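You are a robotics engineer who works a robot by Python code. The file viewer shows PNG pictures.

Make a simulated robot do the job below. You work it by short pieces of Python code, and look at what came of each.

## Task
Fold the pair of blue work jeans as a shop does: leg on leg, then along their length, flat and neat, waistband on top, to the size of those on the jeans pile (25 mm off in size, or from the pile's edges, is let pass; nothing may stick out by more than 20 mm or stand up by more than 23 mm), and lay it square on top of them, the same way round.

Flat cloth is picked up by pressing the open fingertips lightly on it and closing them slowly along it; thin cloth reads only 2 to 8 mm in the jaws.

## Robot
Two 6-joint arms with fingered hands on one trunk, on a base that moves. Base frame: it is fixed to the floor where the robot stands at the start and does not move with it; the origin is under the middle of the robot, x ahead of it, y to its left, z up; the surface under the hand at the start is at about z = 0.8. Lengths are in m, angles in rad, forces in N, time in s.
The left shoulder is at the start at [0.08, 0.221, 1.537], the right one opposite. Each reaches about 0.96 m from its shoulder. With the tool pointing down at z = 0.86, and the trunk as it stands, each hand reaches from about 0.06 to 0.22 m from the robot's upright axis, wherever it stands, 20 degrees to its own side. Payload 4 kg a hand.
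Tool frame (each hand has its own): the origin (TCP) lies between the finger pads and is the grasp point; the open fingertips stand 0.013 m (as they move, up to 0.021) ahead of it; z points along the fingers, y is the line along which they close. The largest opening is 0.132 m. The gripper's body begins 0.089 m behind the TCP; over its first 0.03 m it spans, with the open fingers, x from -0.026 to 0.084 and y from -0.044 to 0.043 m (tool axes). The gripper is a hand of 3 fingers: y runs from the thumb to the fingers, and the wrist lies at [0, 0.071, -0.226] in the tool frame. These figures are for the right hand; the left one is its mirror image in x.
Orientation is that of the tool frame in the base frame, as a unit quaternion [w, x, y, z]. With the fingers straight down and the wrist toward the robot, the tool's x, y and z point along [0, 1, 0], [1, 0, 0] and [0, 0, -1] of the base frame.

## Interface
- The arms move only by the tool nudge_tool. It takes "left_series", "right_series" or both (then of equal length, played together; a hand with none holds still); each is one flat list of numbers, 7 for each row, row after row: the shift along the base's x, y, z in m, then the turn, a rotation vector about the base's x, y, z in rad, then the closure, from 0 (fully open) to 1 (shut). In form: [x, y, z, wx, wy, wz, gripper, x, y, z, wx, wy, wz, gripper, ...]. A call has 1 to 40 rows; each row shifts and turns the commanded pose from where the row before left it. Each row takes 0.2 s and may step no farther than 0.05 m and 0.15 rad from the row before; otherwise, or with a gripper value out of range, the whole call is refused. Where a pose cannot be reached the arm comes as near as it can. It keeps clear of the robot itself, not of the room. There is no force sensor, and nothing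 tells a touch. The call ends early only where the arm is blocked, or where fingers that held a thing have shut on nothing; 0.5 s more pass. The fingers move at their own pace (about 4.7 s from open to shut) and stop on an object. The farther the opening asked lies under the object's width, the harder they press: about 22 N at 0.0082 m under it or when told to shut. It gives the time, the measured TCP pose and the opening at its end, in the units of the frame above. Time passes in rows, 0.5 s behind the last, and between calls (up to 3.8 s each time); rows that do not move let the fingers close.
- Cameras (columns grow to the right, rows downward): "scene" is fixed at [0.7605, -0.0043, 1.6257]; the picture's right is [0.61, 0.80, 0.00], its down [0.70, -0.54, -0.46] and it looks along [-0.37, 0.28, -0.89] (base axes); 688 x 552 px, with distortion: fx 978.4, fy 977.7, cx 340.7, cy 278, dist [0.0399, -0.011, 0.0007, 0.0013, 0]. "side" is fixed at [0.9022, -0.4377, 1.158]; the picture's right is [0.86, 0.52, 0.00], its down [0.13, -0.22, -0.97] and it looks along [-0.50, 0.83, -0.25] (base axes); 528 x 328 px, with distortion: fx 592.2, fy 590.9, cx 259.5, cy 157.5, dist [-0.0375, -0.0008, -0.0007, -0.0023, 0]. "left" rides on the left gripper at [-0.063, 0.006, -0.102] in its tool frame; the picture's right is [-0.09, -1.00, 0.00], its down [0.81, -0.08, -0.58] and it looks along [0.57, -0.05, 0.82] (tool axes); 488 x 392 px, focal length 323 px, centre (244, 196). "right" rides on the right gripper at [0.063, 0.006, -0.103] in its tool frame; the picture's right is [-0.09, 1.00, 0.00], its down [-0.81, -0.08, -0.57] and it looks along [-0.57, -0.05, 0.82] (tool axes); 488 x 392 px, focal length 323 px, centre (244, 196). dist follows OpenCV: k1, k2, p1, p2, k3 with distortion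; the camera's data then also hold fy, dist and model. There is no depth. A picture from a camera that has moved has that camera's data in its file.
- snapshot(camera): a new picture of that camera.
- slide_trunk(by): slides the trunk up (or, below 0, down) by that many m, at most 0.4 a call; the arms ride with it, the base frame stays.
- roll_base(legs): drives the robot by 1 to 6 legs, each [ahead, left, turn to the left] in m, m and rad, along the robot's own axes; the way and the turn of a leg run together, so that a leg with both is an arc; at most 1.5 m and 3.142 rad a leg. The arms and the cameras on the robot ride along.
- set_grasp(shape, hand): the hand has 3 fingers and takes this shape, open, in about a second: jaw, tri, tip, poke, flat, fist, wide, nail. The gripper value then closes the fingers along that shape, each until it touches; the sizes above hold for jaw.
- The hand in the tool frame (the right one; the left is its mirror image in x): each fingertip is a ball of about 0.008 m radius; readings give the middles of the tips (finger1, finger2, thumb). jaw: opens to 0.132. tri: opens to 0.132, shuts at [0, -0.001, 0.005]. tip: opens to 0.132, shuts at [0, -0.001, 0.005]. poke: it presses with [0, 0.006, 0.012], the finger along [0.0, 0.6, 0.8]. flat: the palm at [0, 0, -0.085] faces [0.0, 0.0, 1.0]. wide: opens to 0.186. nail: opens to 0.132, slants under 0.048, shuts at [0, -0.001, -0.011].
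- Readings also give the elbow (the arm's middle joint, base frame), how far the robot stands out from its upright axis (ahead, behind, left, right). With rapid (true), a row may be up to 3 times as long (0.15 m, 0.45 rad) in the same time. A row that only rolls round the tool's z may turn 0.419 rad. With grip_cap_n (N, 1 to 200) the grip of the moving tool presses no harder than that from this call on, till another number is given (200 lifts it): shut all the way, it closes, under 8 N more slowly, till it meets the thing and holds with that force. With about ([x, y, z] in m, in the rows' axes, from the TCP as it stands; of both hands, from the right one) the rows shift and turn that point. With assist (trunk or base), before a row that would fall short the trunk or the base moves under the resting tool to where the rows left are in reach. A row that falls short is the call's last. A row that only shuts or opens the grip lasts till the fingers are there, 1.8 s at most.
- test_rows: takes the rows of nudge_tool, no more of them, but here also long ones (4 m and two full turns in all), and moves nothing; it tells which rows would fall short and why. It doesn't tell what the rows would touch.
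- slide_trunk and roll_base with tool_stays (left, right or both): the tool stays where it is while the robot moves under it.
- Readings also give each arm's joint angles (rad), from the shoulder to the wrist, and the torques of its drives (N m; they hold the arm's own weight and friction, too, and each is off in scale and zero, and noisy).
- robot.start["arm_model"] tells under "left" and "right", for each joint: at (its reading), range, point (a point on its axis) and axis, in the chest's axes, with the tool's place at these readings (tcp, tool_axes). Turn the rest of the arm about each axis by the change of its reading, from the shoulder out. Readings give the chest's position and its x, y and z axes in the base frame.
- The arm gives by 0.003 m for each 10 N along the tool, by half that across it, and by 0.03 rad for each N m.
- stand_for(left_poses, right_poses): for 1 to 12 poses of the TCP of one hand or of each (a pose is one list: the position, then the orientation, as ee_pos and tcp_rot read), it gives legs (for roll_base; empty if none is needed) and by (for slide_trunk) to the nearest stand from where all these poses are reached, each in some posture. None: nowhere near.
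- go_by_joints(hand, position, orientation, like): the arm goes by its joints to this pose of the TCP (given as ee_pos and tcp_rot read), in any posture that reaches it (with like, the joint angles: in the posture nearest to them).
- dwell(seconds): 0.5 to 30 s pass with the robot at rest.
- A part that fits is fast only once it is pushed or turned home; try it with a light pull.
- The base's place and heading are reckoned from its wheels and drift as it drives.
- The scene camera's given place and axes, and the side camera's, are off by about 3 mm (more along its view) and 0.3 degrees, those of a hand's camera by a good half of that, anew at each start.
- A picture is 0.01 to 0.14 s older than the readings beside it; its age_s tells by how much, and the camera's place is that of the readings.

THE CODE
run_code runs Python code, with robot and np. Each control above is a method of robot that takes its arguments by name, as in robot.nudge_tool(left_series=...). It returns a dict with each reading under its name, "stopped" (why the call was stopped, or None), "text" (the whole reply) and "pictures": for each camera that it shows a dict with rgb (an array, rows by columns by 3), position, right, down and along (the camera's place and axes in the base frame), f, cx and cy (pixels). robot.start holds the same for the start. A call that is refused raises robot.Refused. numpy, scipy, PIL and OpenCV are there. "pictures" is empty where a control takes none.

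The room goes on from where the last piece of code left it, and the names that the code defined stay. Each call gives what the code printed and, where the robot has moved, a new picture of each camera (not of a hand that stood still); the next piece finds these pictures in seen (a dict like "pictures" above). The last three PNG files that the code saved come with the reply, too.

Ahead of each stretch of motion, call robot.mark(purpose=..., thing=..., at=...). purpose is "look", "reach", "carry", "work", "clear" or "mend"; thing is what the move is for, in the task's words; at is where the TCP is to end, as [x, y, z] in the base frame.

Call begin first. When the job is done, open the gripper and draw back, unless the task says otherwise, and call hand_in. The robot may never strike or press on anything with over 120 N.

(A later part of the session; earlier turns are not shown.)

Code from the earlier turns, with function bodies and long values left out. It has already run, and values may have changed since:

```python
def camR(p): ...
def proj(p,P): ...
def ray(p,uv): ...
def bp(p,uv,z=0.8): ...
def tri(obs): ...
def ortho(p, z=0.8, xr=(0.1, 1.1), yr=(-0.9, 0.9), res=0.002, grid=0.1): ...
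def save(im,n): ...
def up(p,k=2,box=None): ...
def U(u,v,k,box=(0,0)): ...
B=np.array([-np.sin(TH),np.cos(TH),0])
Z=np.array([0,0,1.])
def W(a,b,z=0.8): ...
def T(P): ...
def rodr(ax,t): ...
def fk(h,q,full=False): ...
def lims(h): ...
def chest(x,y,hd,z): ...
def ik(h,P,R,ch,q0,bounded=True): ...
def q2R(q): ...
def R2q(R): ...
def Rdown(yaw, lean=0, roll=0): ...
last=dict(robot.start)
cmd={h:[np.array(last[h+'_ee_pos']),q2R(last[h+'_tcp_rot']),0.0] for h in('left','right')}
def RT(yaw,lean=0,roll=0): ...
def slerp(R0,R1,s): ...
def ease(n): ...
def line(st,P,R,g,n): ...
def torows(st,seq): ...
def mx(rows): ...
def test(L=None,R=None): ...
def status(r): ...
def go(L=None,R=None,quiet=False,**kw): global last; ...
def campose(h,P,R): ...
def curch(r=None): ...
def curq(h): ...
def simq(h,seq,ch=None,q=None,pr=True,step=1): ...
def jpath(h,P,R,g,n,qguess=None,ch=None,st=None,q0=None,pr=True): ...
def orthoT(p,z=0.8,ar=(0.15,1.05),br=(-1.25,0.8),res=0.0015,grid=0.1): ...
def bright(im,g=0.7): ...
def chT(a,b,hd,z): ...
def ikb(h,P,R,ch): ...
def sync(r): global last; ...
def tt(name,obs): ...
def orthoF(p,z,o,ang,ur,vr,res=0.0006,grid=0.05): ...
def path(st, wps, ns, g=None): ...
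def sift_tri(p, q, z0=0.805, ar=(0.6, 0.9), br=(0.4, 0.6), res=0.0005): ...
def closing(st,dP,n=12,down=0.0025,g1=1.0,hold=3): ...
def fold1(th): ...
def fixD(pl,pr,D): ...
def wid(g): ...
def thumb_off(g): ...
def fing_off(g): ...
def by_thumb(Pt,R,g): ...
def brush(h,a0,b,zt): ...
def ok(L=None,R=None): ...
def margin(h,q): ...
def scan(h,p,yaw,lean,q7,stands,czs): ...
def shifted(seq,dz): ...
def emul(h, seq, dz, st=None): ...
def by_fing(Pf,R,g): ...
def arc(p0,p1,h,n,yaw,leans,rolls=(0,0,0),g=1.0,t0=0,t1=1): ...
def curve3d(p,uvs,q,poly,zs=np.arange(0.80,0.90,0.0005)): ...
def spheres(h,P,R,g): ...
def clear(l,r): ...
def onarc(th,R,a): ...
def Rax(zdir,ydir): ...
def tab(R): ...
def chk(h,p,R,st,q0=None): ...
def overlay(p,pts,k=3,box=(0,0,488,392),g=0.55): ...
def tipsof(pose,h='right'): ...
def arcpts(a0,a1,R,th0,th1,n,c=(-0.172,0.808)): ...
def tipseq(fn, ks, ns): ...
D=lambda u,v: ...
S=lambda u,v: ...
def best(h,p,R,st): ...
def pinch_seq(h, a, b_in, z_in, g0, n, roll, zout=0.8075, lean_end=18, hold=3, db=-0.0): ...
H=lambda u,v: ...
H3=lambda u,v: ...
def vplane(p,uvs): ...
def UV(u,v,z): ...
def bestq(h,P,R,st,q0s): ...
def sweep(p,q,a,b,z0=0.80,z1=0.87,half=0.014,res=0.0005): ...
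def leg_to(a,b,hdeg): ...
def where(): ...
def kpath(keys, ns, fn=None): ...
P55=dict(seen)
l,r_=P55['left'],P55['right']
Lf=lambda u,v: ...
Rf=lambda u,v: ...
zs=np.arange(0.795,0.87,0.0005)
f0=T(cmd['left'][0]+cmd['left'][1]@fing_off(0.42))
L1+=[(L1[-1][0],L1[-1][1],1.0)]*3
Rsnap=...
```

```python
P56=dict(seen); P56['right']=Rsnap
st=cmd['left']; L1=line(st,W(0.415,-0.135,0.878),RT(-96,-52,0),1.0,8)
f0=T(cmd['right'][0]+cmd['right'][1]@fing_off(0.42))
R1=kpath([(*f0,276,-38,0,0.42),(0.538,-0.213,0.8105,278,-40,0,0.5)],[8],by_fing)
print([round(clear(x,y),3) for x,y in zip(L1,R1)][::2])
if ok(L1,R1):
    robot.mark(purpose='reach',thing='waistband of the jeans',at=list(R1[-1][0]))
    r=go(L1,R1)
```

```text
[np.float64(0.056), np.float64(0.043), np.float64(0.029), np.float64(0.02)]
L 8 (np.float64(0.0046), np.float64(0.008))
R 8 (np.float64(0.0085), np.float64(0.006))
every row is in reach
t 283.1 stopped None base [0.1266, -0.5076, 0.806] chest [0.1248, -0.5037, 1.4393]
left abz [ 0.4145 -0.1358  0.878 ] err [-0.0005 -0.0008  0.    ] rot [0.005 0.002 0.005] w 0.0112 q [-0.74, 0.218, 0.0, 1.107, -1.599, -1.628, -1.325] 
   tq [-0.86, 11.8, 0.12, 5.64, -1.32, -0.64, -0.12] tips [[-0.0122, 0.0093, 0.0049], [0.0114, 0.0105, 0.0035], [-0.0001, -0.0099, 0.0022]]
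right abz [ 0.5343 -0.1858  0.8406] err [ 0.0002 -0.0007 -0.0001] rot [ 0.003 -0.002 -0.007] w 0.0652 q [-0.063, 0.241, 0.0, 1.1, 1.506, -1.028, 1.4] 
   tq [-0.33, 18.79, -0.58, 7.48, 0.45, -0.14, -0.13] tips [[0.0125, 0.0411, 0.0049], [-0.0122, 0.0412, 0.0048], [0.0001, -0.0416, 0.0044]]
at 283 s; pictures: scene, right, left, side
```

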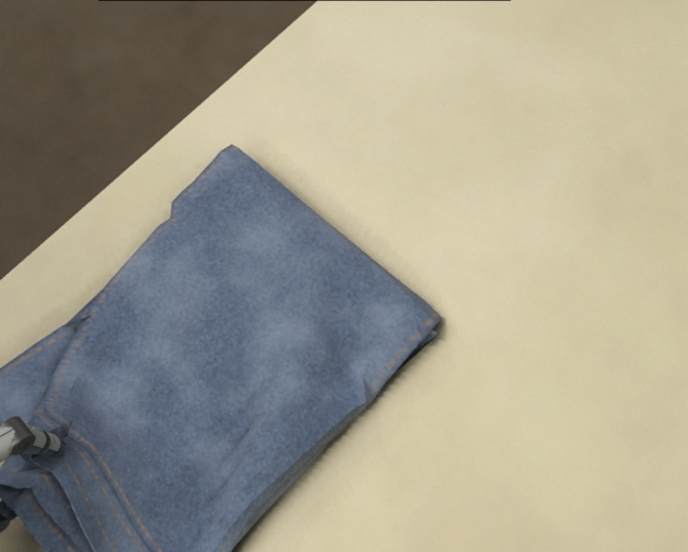

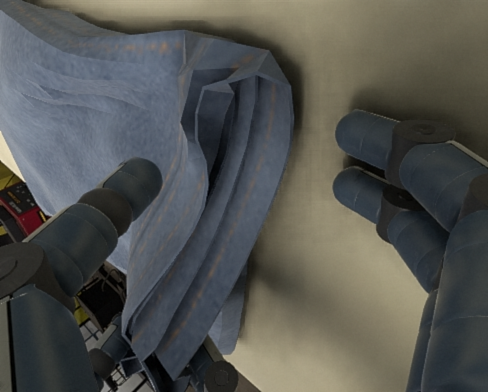

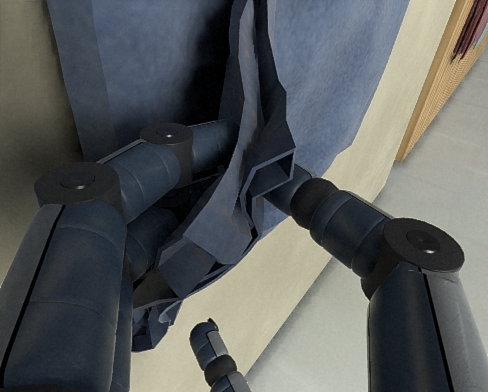

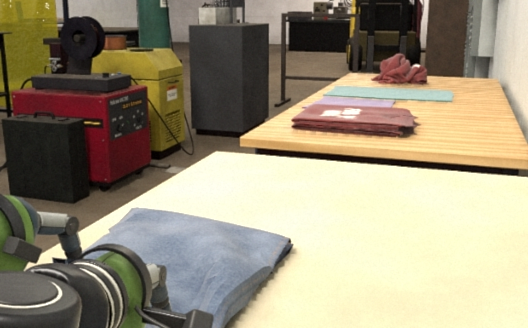

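```python
P57=dict(seen); r_=P57['right']; o=np.array(r_['position']); print(T(o))
for uv in [(268,50),(290,88),(294,130),(285,170),(268,215),(247,262),(210,325),(175,380)]:
    d=ray(r_,uv)[0]; print(uv,[T(o+d*((b-o@B)/(d@B))).round(3) for b in (-0.178,-0.185,-0.192)])
save(overlay(r_,[(W(a,b,0.8085),(0,255,0)) for a in (0.52,0.544) for b in (-0.19,-0.165,-0.145)],3,(100,0,420,392)),'r.png')
save(bright(up(P57['left'],6,(110,250,250,392)),0.45),'l.png')
```

```text
[ 0.6056 -0.2474  0.9146]
(268, 50) [array([ 0.573, -0.178,  0.818]), array([ 0.576, -0.185,  0.828]), array([ 0.579, -0.192,  0.838])]
(290, 88) [array([ 0.554, -0.178,  0.801]), array([ 0.559, -0.185,  0.812]), array([ 0.564, -0.192,  0.824])]
(294, 130) [array([ 0.532, -0.178,  0.793]), array([ 0.539, -0.185,  0.806]), array([ 0.546, -0.192,  0.818])]
(285, 170) [array([ 0.511, -0.178,  0.797]), array([ 0.52 , -0.185,  0.809]), array([ 0.53 , -0.192,  0.821])]
(268, 215) [array([ 0.488, -0.178,  0.81 ]), array([ 0.5  , -0.185,  0.82 ]), array([ 0.512, -0.192,  0.831])]
(247, 262) [array([ 0.465, -0.178,  0.826]), array([ 0.479, -0.185,  0.835]), array([ 0.493, -0.192,  0.844])]
(210, 325) [array([ 0.44 , -0.178,  0.857]), array([ 0.457, -0.185,  0.863]), array([ 0.474, -0.192,  0.869])]
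(175, 380) [array([ 0.423, -0.178,  0.884]), array([ 0.441, -0.185,  0.887]), array([ 0.46 , -0.192,  0.89 ])]
at 283 s; pictures: r.png, l.png
```

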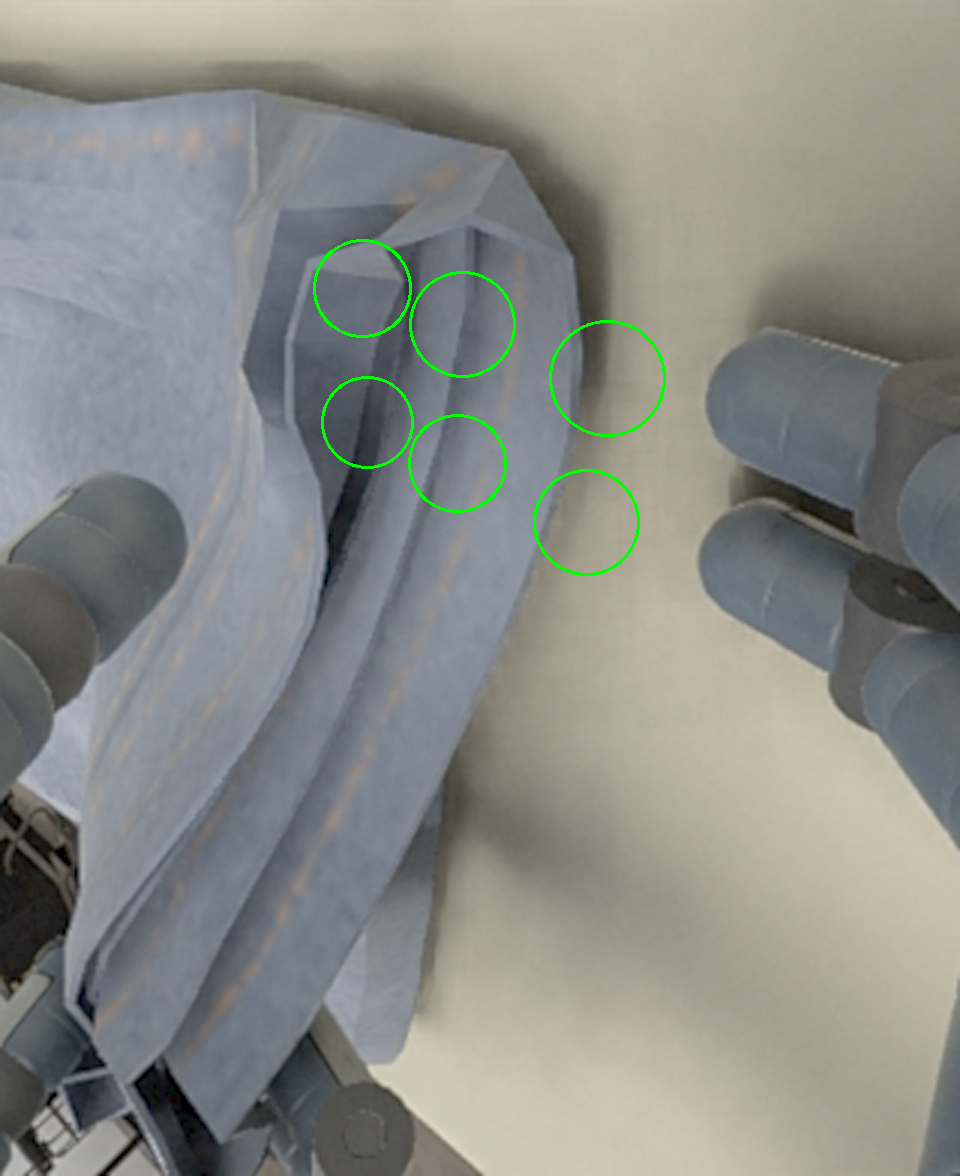

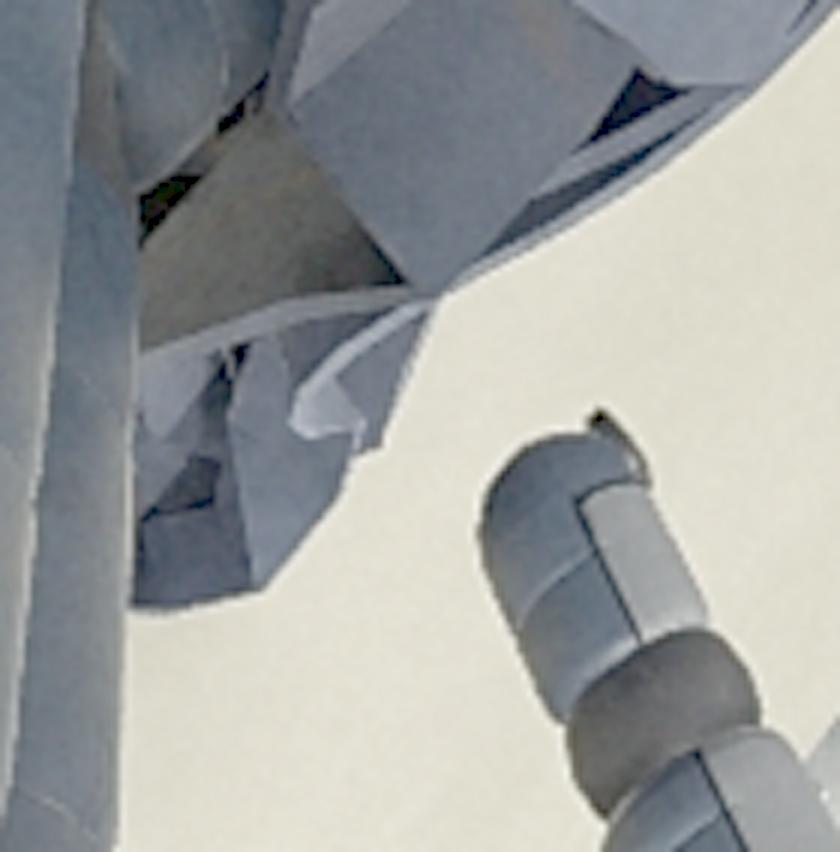

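```python
l0=T(cmd['left'][0])
L1=kpath([(*l0,-96,-52,0,1),(0.418,-0.133,0.905,-106,-52,0,1),(0.418,-0.133,0.905,-106,-52,0,1),(0.414,-0.128,0.88,-100,-52,0,1),(0.413,-0.124,0.862,-97,-52,0,1),(0.413,-0.123,0.86,-97,-52,0,1)],[5,7,4,4,11])
R1=kpath([(0.538,-0.213,0.8105,278,-40,0,0.5),(0.513,-0.207,0.809,284,-41,0,0.5),(0.513,-0.178,0.8088,284,-42,0,0.5),(0.523,-0.176,0.825,283,-45,0,0.5),(0.538,-0.15,0.838,279,-49,0,0.55),(0.545,-0.122,0.838,277,-52,0,0.62),(0.546,-0.120,0.838,277,-54,0,0.92)],[5,4,3,4,4,8],by_fing)
R1+=[(R1[-1][0],R1[-1][1],1.0)]*3
print(len(L1),len(R1),[round(clear(x,y),3) for x,y in zip(L1,R1)][::2]); simq('right',R1,step=10)
if ok(L1,R1):
    robot.mark(purpose='reach',thing='waistband of the jeans',at=list(R1[-1][0]))
    r=go(L1,R1,grip_cap_n=10)
```

```text
31 31 [np.float64(0.019), np.float64(0.026), np.float64(0.029), np.float64(0.025), np.float64(0.024), np.float64(0.022), np.float64(0.022), np.float64(0.016), np.float64(0.016), np.float64(0.018), np.float64(0.019), np.float64(0.019), np.float64(0.019), np.float64(0.019), np.float64(0.02), np.float64(0.02)]
0 [-0.07  0.25  1.08  1.5  -1.06  1.4 ] 0.0000
10 [-0.11  0.32  0.98  1.59 -1.09  1.32] 0.0000
20 [-0.14  0.45  0.71  1.88 -1.03  1.07] 0.0000
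30 [-0.12  0.49  0.58  1.95 -1.1   0.96] 0.0000
L 31 (np.float64(0.0085), np.float64(0.05))
R 31 (np.float64(0.0094), np.float64(0.032))
every row is in reach
t 289.8 stopped None base [0.1266, -0.5076, 0.806] chest [0.1249, -0.5036, 1.4394]
left abz [ 0.4133 -0.1245  0.8599] err [ 0.0003 -0.0015 -0.0001] rot [-0.002 -0.001  0.005] w 0.0101 q [-0.714, 0.216, 0.0, 1.056, -1.602, -1.585, -1.271] 
   tq [-0.71, 11.51, -0.02, 5.37, -1.07, -0.46, -0.1] tips [[-0.0122, 0.0093, 0.0049], [0.0121, 0.0102, 0.0039], [-0.0001, -0.0099, 0.0022]]
right abz [ 0.5466 -0.1171  0.8516] err [ 0.0011 -0.0009 -0.0001] rot [-0.004 -0.004 -0.003] w 0.0112 q [-0.119, 0.466, 0.0, 0.623, 1.936, -1.089, 0.974] 
   tq [0.18, 23.88, -0.41, 6.39, 0.52, -0.57, -0.1] tips [[0.0125, 0.0097, 0.0033], [-0.0121, 0.012, 0.0037], [-0.0007, -0.0081, 0.0005]]
at 290 s; pictures: scene, right, left, side
```

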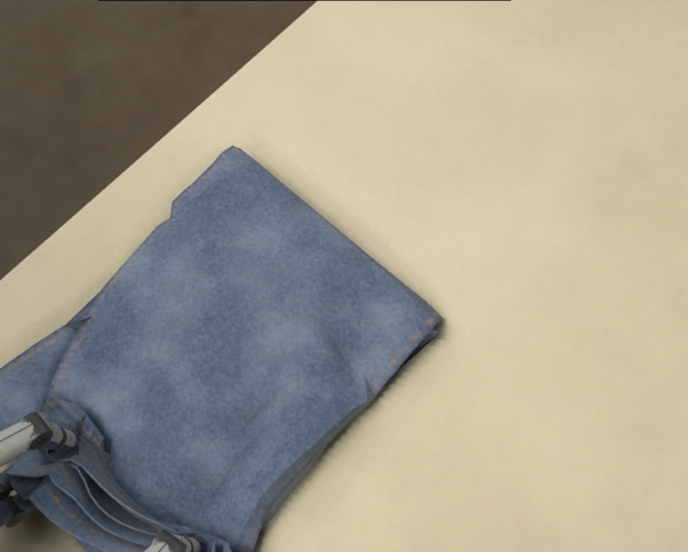

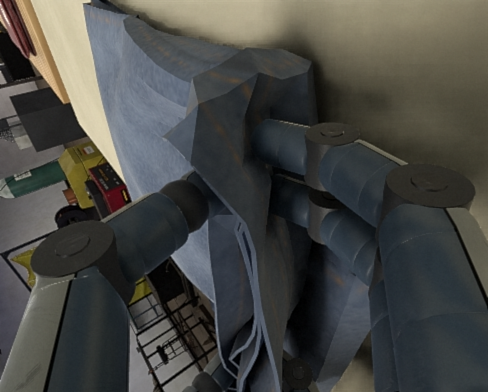

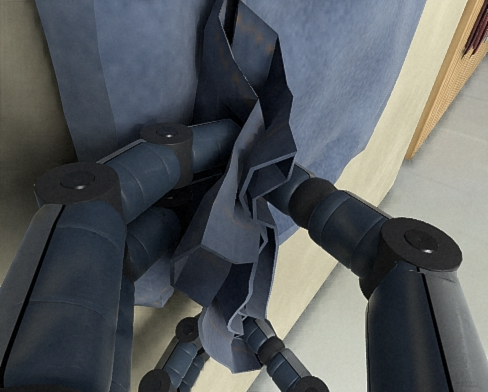

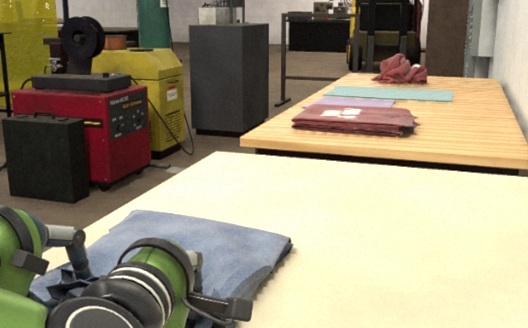

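```python
P58=dict(seen)
save(bright(np.hstack([up(P58['left'],3,(20,0,340,392)),up(P58['right'],3,(70,0,400,392))]),0.5),'h.png')
save(bright(up(P58['scene'],5,(0,370,280,552)),0.7),'s.png')
l=P58['left']; print([T(bp(l,[x],0.812)[0]) for x in [(42,0),(55,80),(68,150)]])
```

```text
[array([ 0.3578, -0.1544,  0.812 ]), array([ 0.3787, -0.1585,  0.812 ]), array([ 0.4021, -0.1624,  0.812 ])]
at 290 s; pictures: h.png, s.png
```

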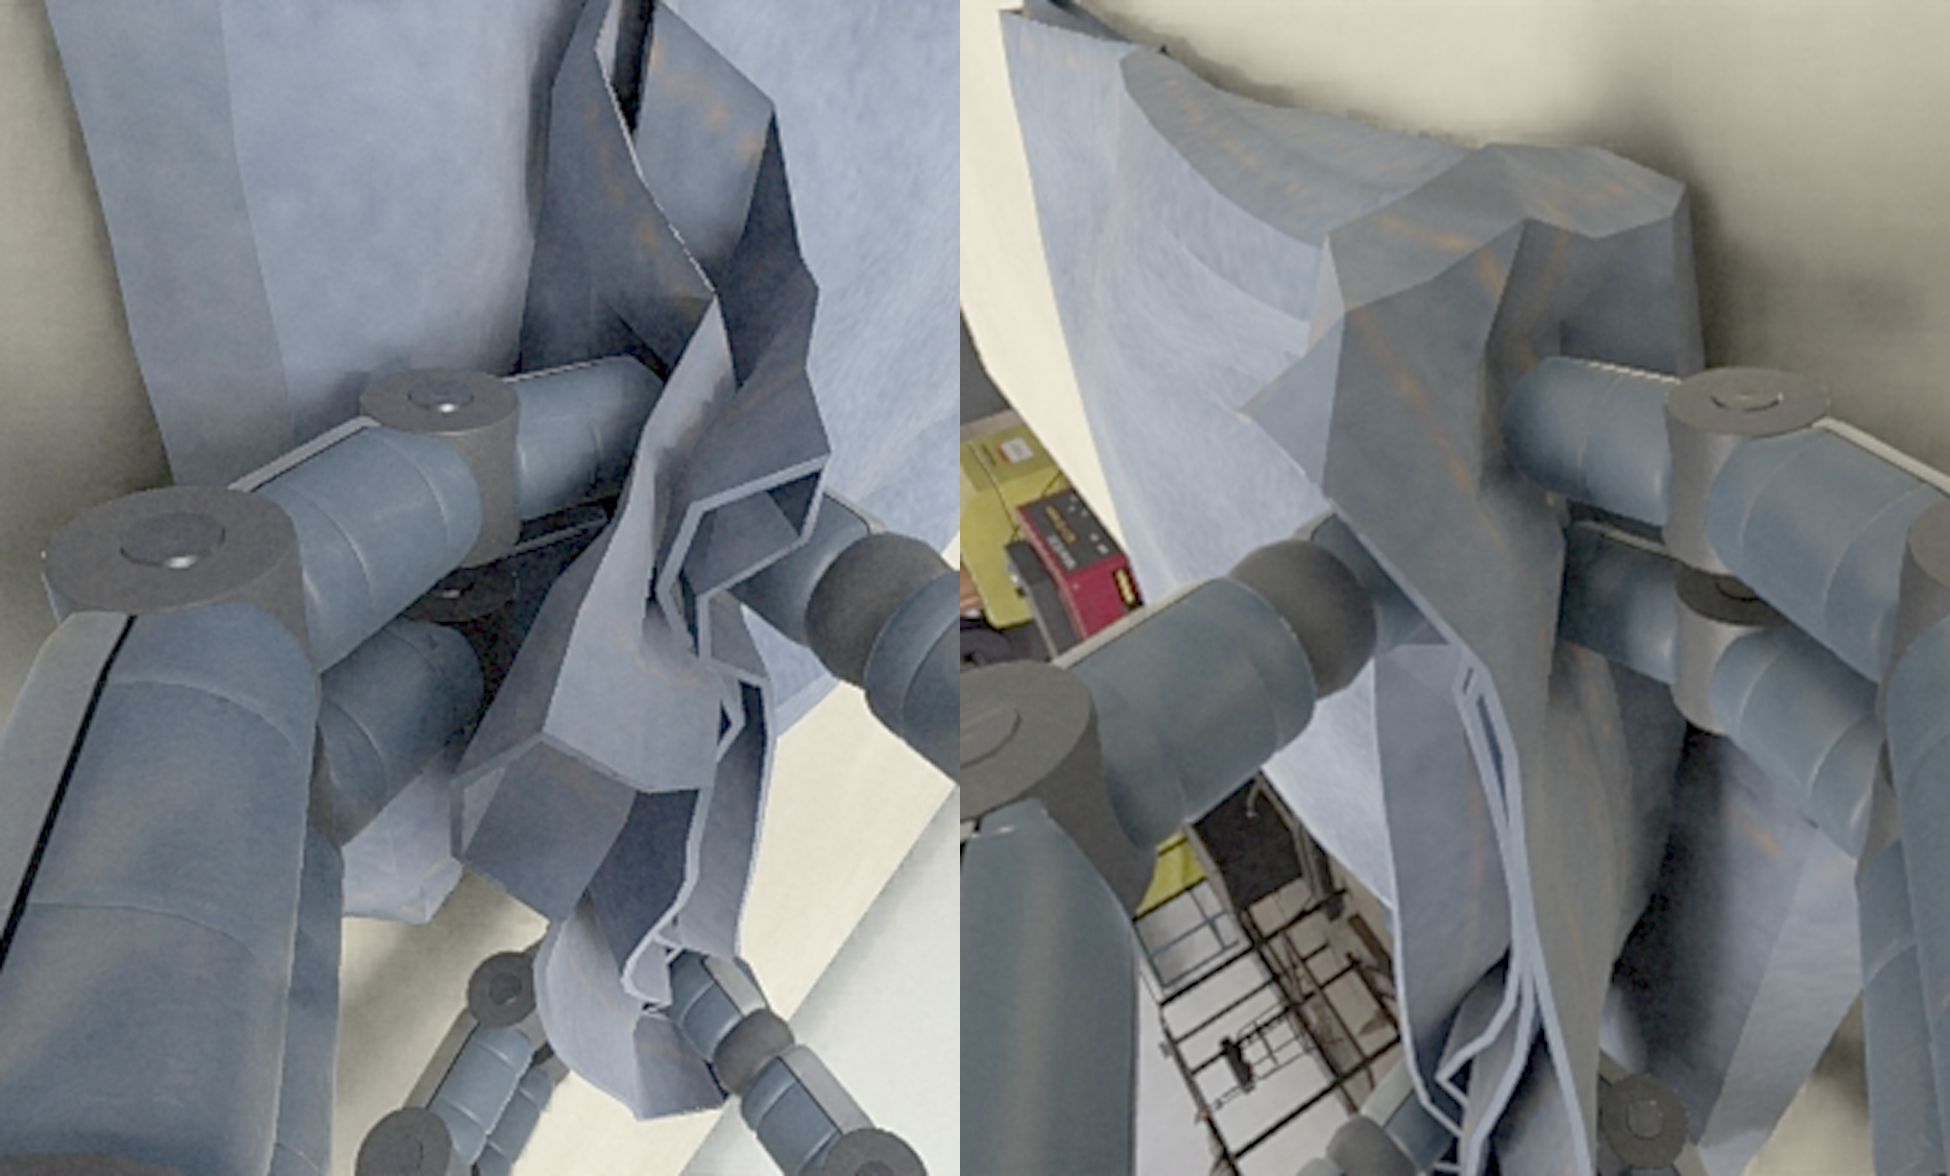

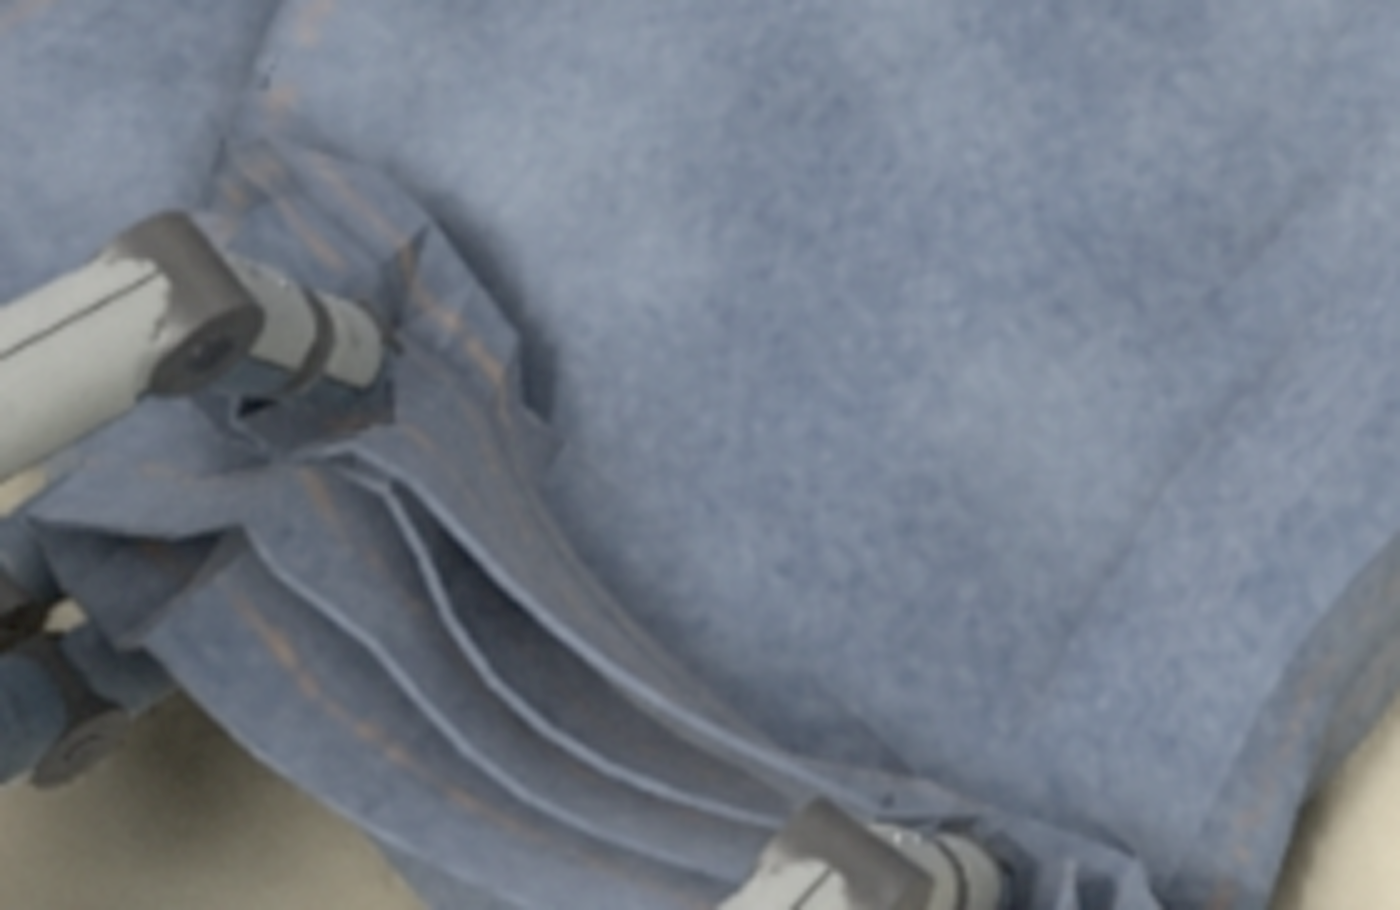

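```python
st=cmd['left']; f0=T(st[0]+st[1]@fing_off(0.92)); print(f0)
L0=line(st,st[0]+0.013*B-0.009*Z,st[1],1.0,3)
f1=f0+[0,0.013,-0.009]
L1=kpath([(*f1,-97,-52,0,0.92),(f1[0],f1[1],f1[2]-0.002,-97,-48,0,0.66),(0.350,f1[1]+0.002,0.836,-95,-45,0,0.55),(0.345,-0.17,0.836,-94,-42,0,0.5),(0.352,-0.187,0.812,-94,-40,0,0.48),(0.398,-0.186,0.8095,-94,-40,0,0.48)],[6,5,4,3,4],by_fing)
print([round(clear(x,cmd['right']),3) for x in L0+L1][::3])
if ok(L0+L1):
    robot.mark(purpose='reach',thing='folded jeans, waistband end',at=list(L1[-1][0]))
    r=go(L0+L1); Rsnap=robot.snapshot(camera='right')['pictures']['right']
```

```text
[ 0.4125 -0.1272  0.8465]
[np.float64(0.019), np.float64(0.02), np.float64(0.023), np.float64(0.032), np.float64(0.078), np.float64(0.084), np.float64(0.082), np.float64(0.067), np.float64(0.028)]
L 25 (np.float64(0.0184), np.float64(0.015))
every row is in reach
t 295.3 stopped None base [0.1266, -0.5076, 0.806] chest [0.1254, -0.5035, 1.4394]
left abz [ 0.4006 -0.158   0.8405] err [ 0.0006 -0.0011  0.    ] rot [-0.     0.001 -0.002] w 0.067 q [-0.744, 0.19, 0.0, 1.168, -1.384, -1.613, -1.347] 
   tq [-0.35, 10.54, 0.18, 6.26, -0.99, -0.29, -0.21] tips [[-0.0122, 0.0407, 0.0054], [0.0122, 0.0418, 0.0056], [0.0, -0.0424, 0.0041]]
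right abz [ 0.5468 -0.1171  0.8514] err [ 0.0013 -0.0008 -0.0003] rot [-0.003 -0.004 -0.002] w 0.0112 q [-0.12, 0.466, 0.0, 0.623, 1.936, -1.089, 0.974] 
   tq [0.24, 23.68, -0.6, 6.93, 0.43, -0.49, -0.1] tips [[0.0125, 0.0097, 0.0033], [-0.0121, 0.012, 0.0037], [-0.0007, -0.0081, 0.0005]]
at 295 s; pictures: scene, left, side
```

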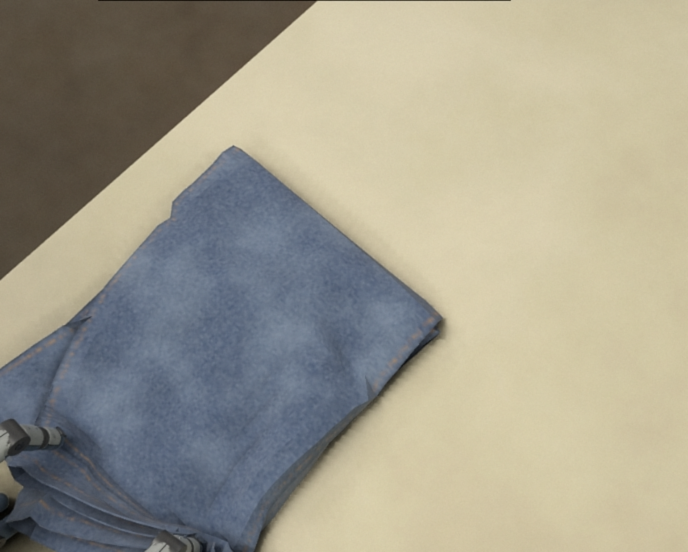

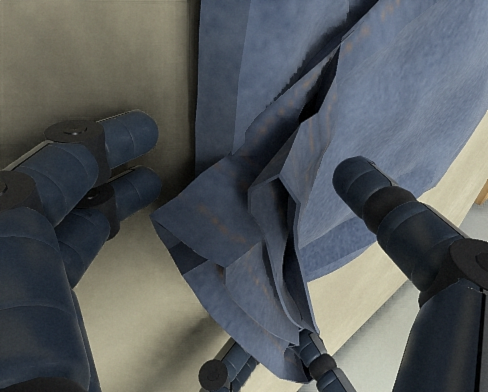

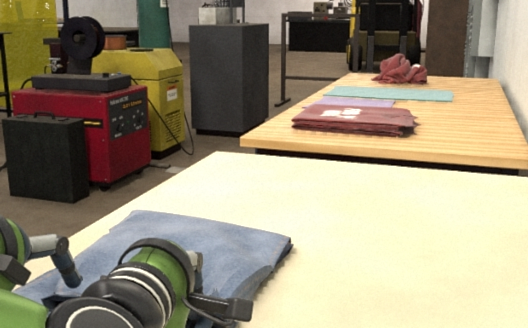

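```python
P59=dict(seen)
print(seen.keys())
for c in ['scene','side','left','right']:
    P59[c]=robot.snapshot(camera=c)['pictures'][c]
from PIL import Image
Image.fromarray(P59['scene']['rgb']).resize((1376,1104),Image.LANCZOS).save('a.png')
Image.fromarray(P59['left']['rgb']).resize((976,784),Image.LANCZOS).save('b.png')
Image.fromarray(P59['side']['rgb']).resize((1320,820),Image.LANCZOS).save('c.png')
```

```text
dict_keys(['scene', 'right', 'left', 'side'])
at 295 s; pictures: a.png, b.png, c.png
```

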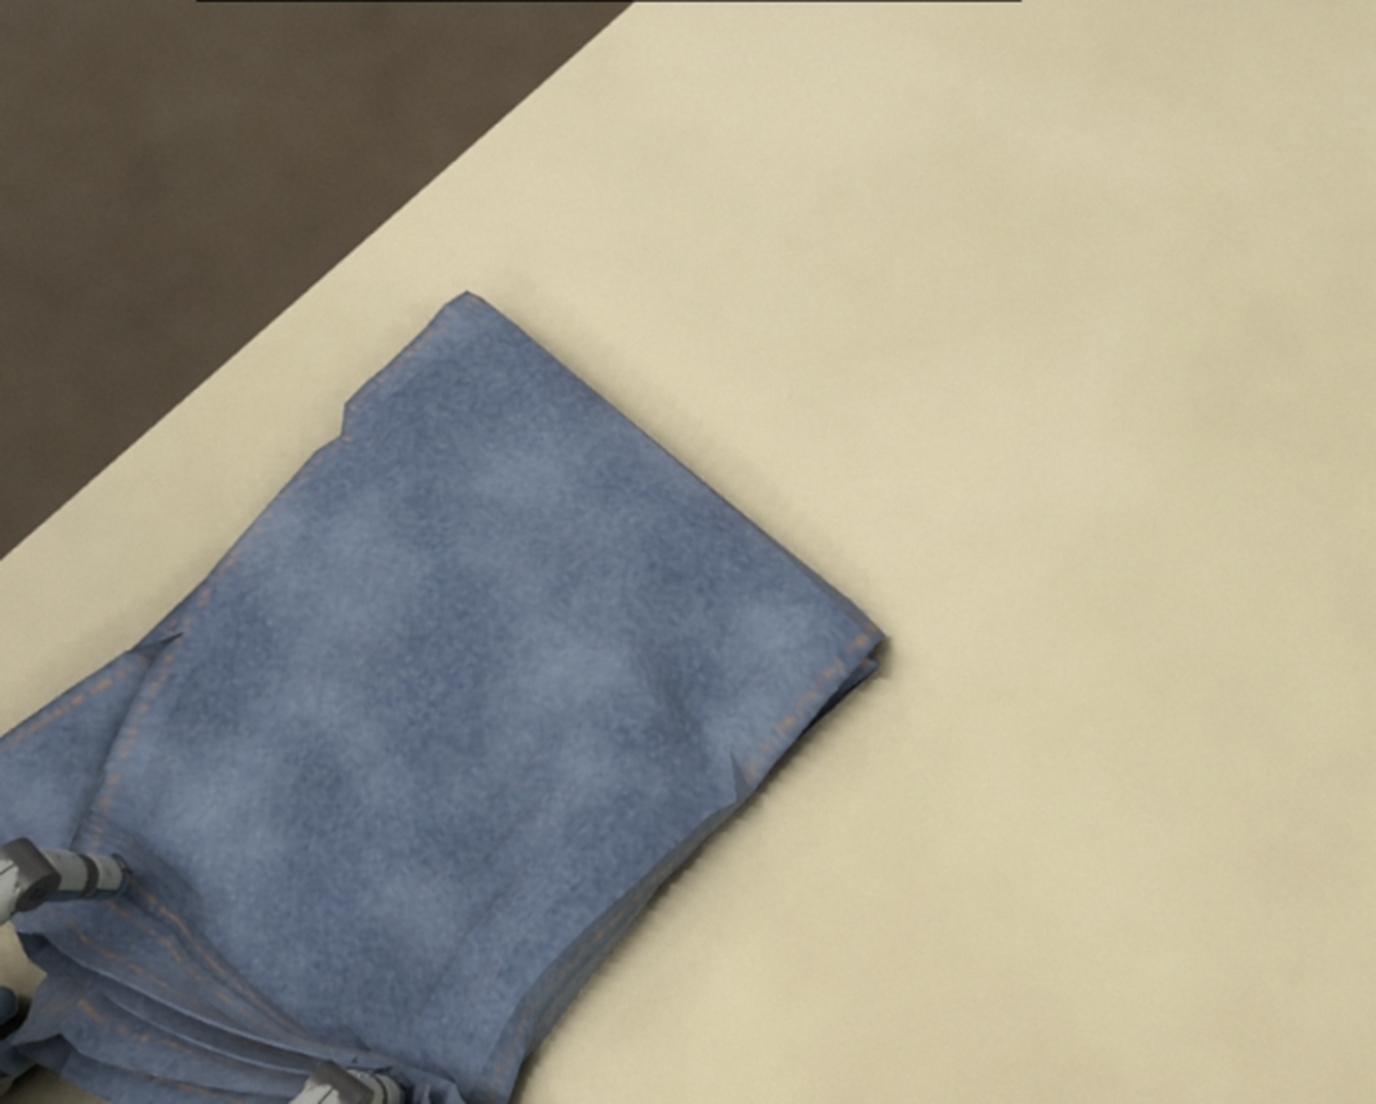

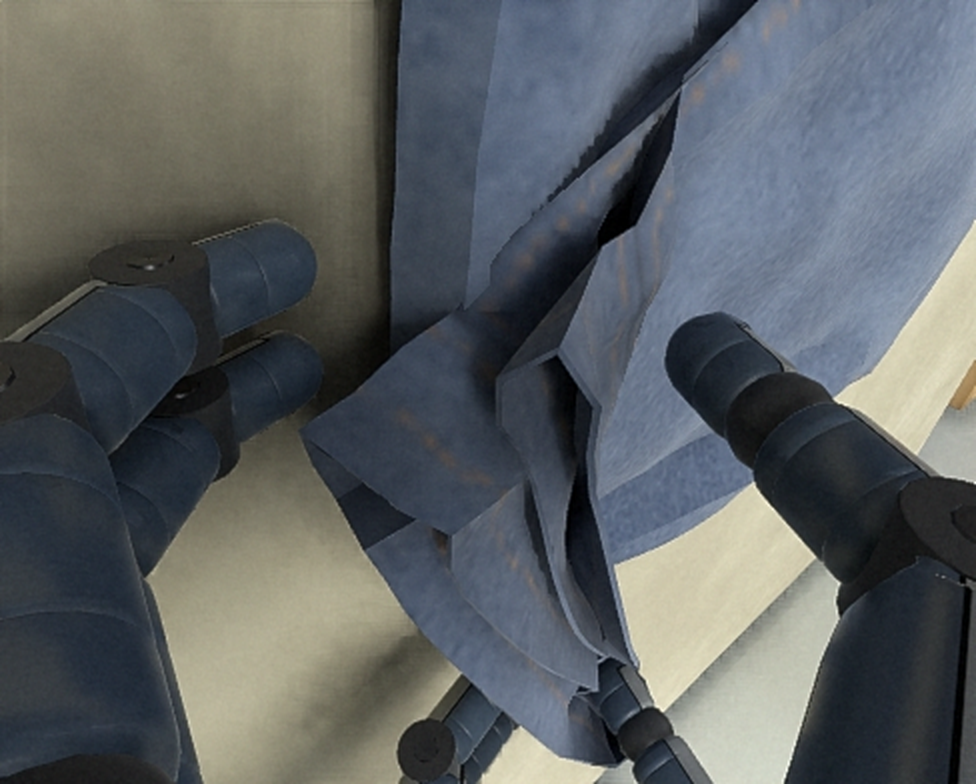

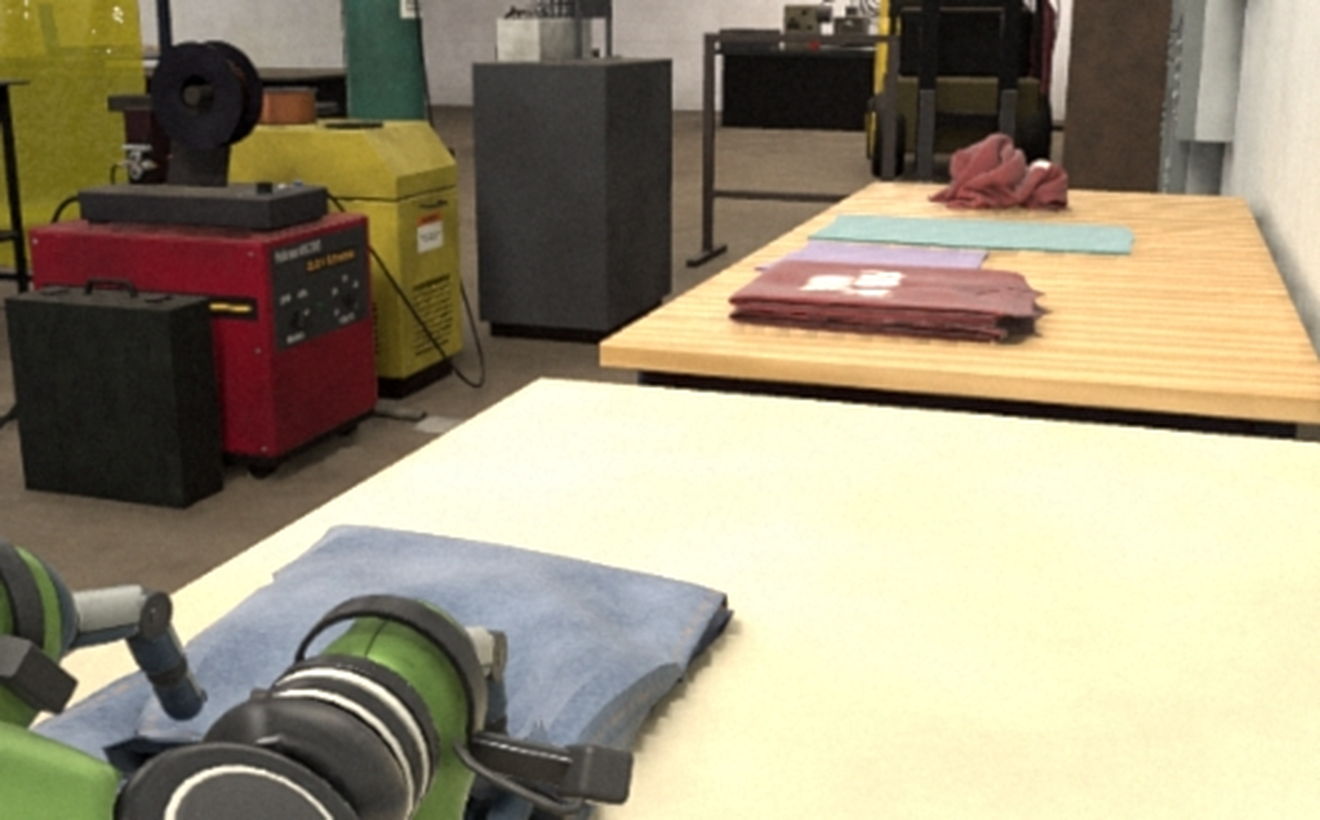

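```python
status(last)
save(bright(orthoT(P59['scene'],z=0.83,ar=(0.22,0.65),br=(-0.25,0.25),res=0.0005,grid=0.05),0.8),'a.png')
save(overlay(P59['right'],tipsof(cmd['right']),2),'b.png')
save(overlay(P59['left'],tipsof(cmd['left']),3),'c.png')
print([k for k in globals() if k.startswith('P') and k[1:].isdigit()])
```

```text
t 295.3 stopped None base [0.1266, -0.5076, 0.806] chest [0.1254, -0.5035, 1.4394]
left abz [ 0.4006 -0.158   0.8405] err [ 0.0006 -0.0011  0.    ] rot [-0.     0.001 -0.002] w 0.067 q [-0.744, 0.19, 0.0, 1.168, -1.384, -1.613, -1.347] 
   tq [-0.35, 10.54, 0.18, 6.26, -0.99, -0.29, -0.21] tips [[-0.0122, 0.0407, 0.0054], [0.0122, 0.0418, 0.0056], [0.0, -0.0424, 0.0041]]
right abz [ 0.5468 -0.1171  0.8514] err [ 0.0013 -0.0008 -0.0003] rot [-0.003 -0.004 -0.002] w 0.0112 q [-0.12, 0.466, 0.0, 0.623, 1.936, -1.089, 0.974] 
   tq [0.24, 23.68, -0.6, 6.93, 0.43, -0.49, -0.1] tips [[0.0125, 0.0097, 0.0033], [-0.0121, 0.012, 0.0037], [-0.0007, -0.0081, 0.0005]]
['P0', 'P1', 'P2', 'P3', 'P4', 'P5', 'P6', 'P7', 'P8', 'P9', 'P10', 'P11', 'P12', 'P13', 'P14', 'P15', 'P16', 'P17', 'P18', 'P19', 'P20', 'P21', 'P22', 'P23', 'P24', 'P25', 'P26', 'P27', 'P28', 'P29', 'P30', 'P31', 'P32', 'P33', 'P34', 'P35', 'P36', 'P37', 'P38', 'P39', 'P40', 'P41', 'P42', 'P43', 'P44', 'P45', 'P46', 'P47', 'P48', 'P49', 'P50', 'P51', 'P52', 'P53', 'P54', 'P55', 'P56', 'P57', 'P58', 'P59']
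at 295 s; pictures: a.png, b.png, c.png
```

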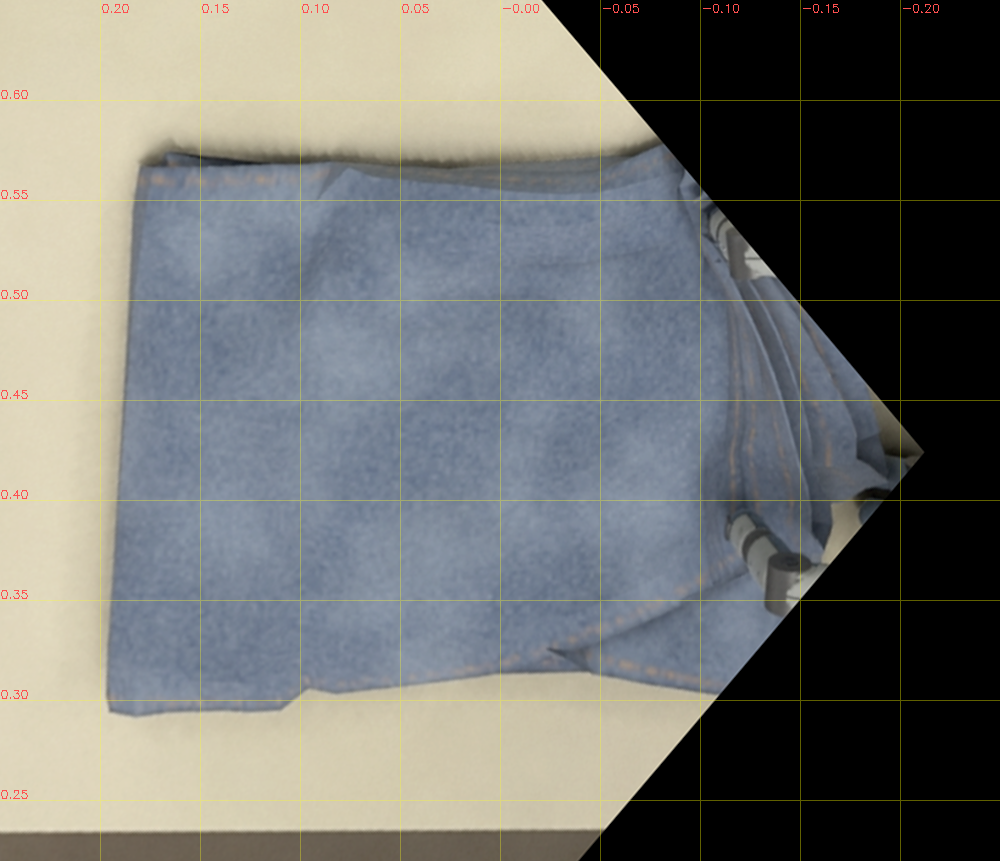

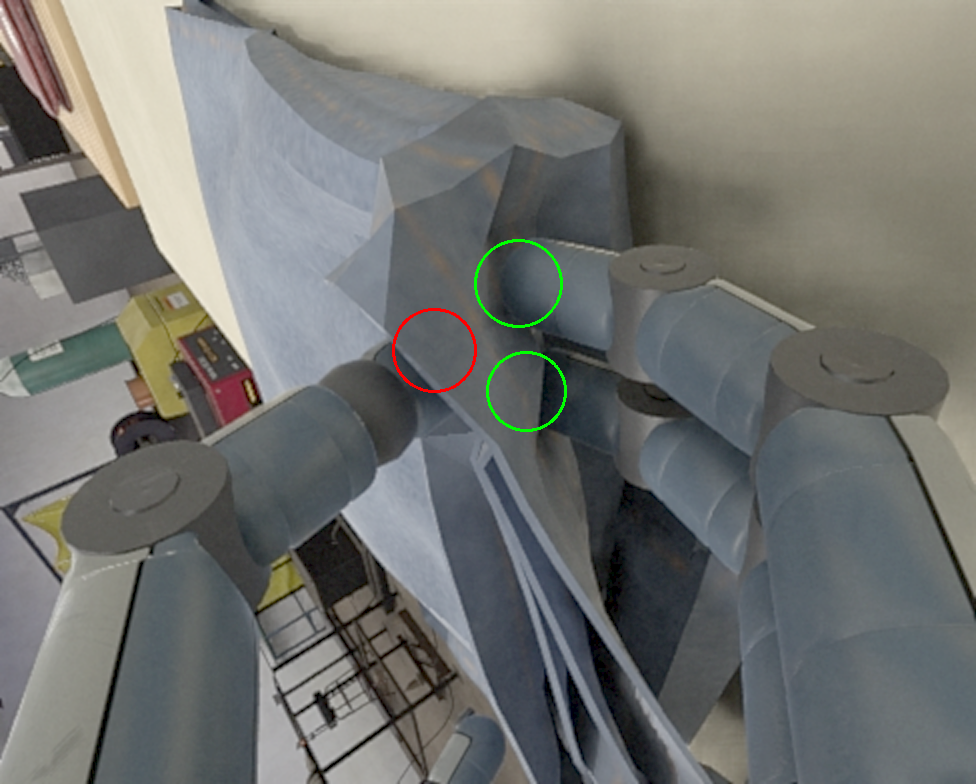

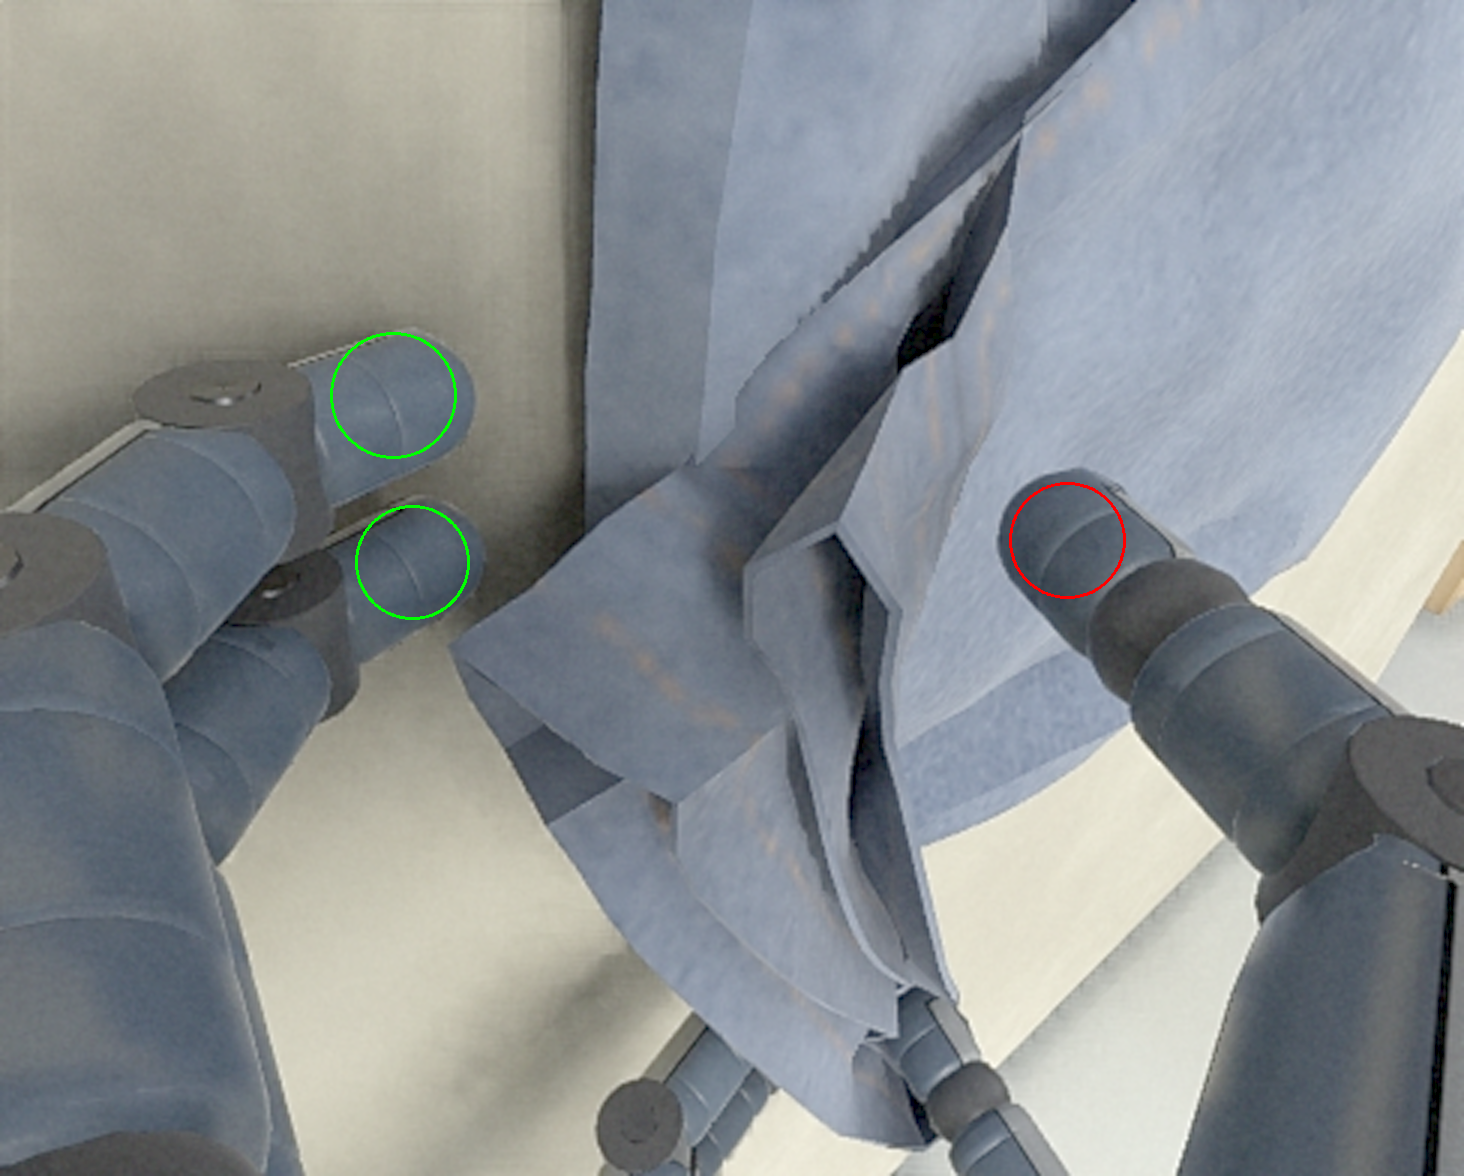

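```python
save(bright(up(P59['scene'],6,(0,400,230,552)),0.7),'a.png')
save(bright(up(P59['side'],6,(0,240,200,328)),0.8),'b.png')
for z in (0.80,0.81,0.82,0.83): print(z,T(bp(P59['left'],(150.3,216.7),z)) if True else '')
```

```text
0.8 [[ 0.4359 -0.1801  0.8   ]]
0.81 [[ 0.427  -0.1838  0.81  ]]
0.82 [[ 0.418  -0.1876  0.82  ]]
0.83 [[ 0.409  -0.1914  0.83  ]]
at 295 s; pictures: a.png, b.png
```

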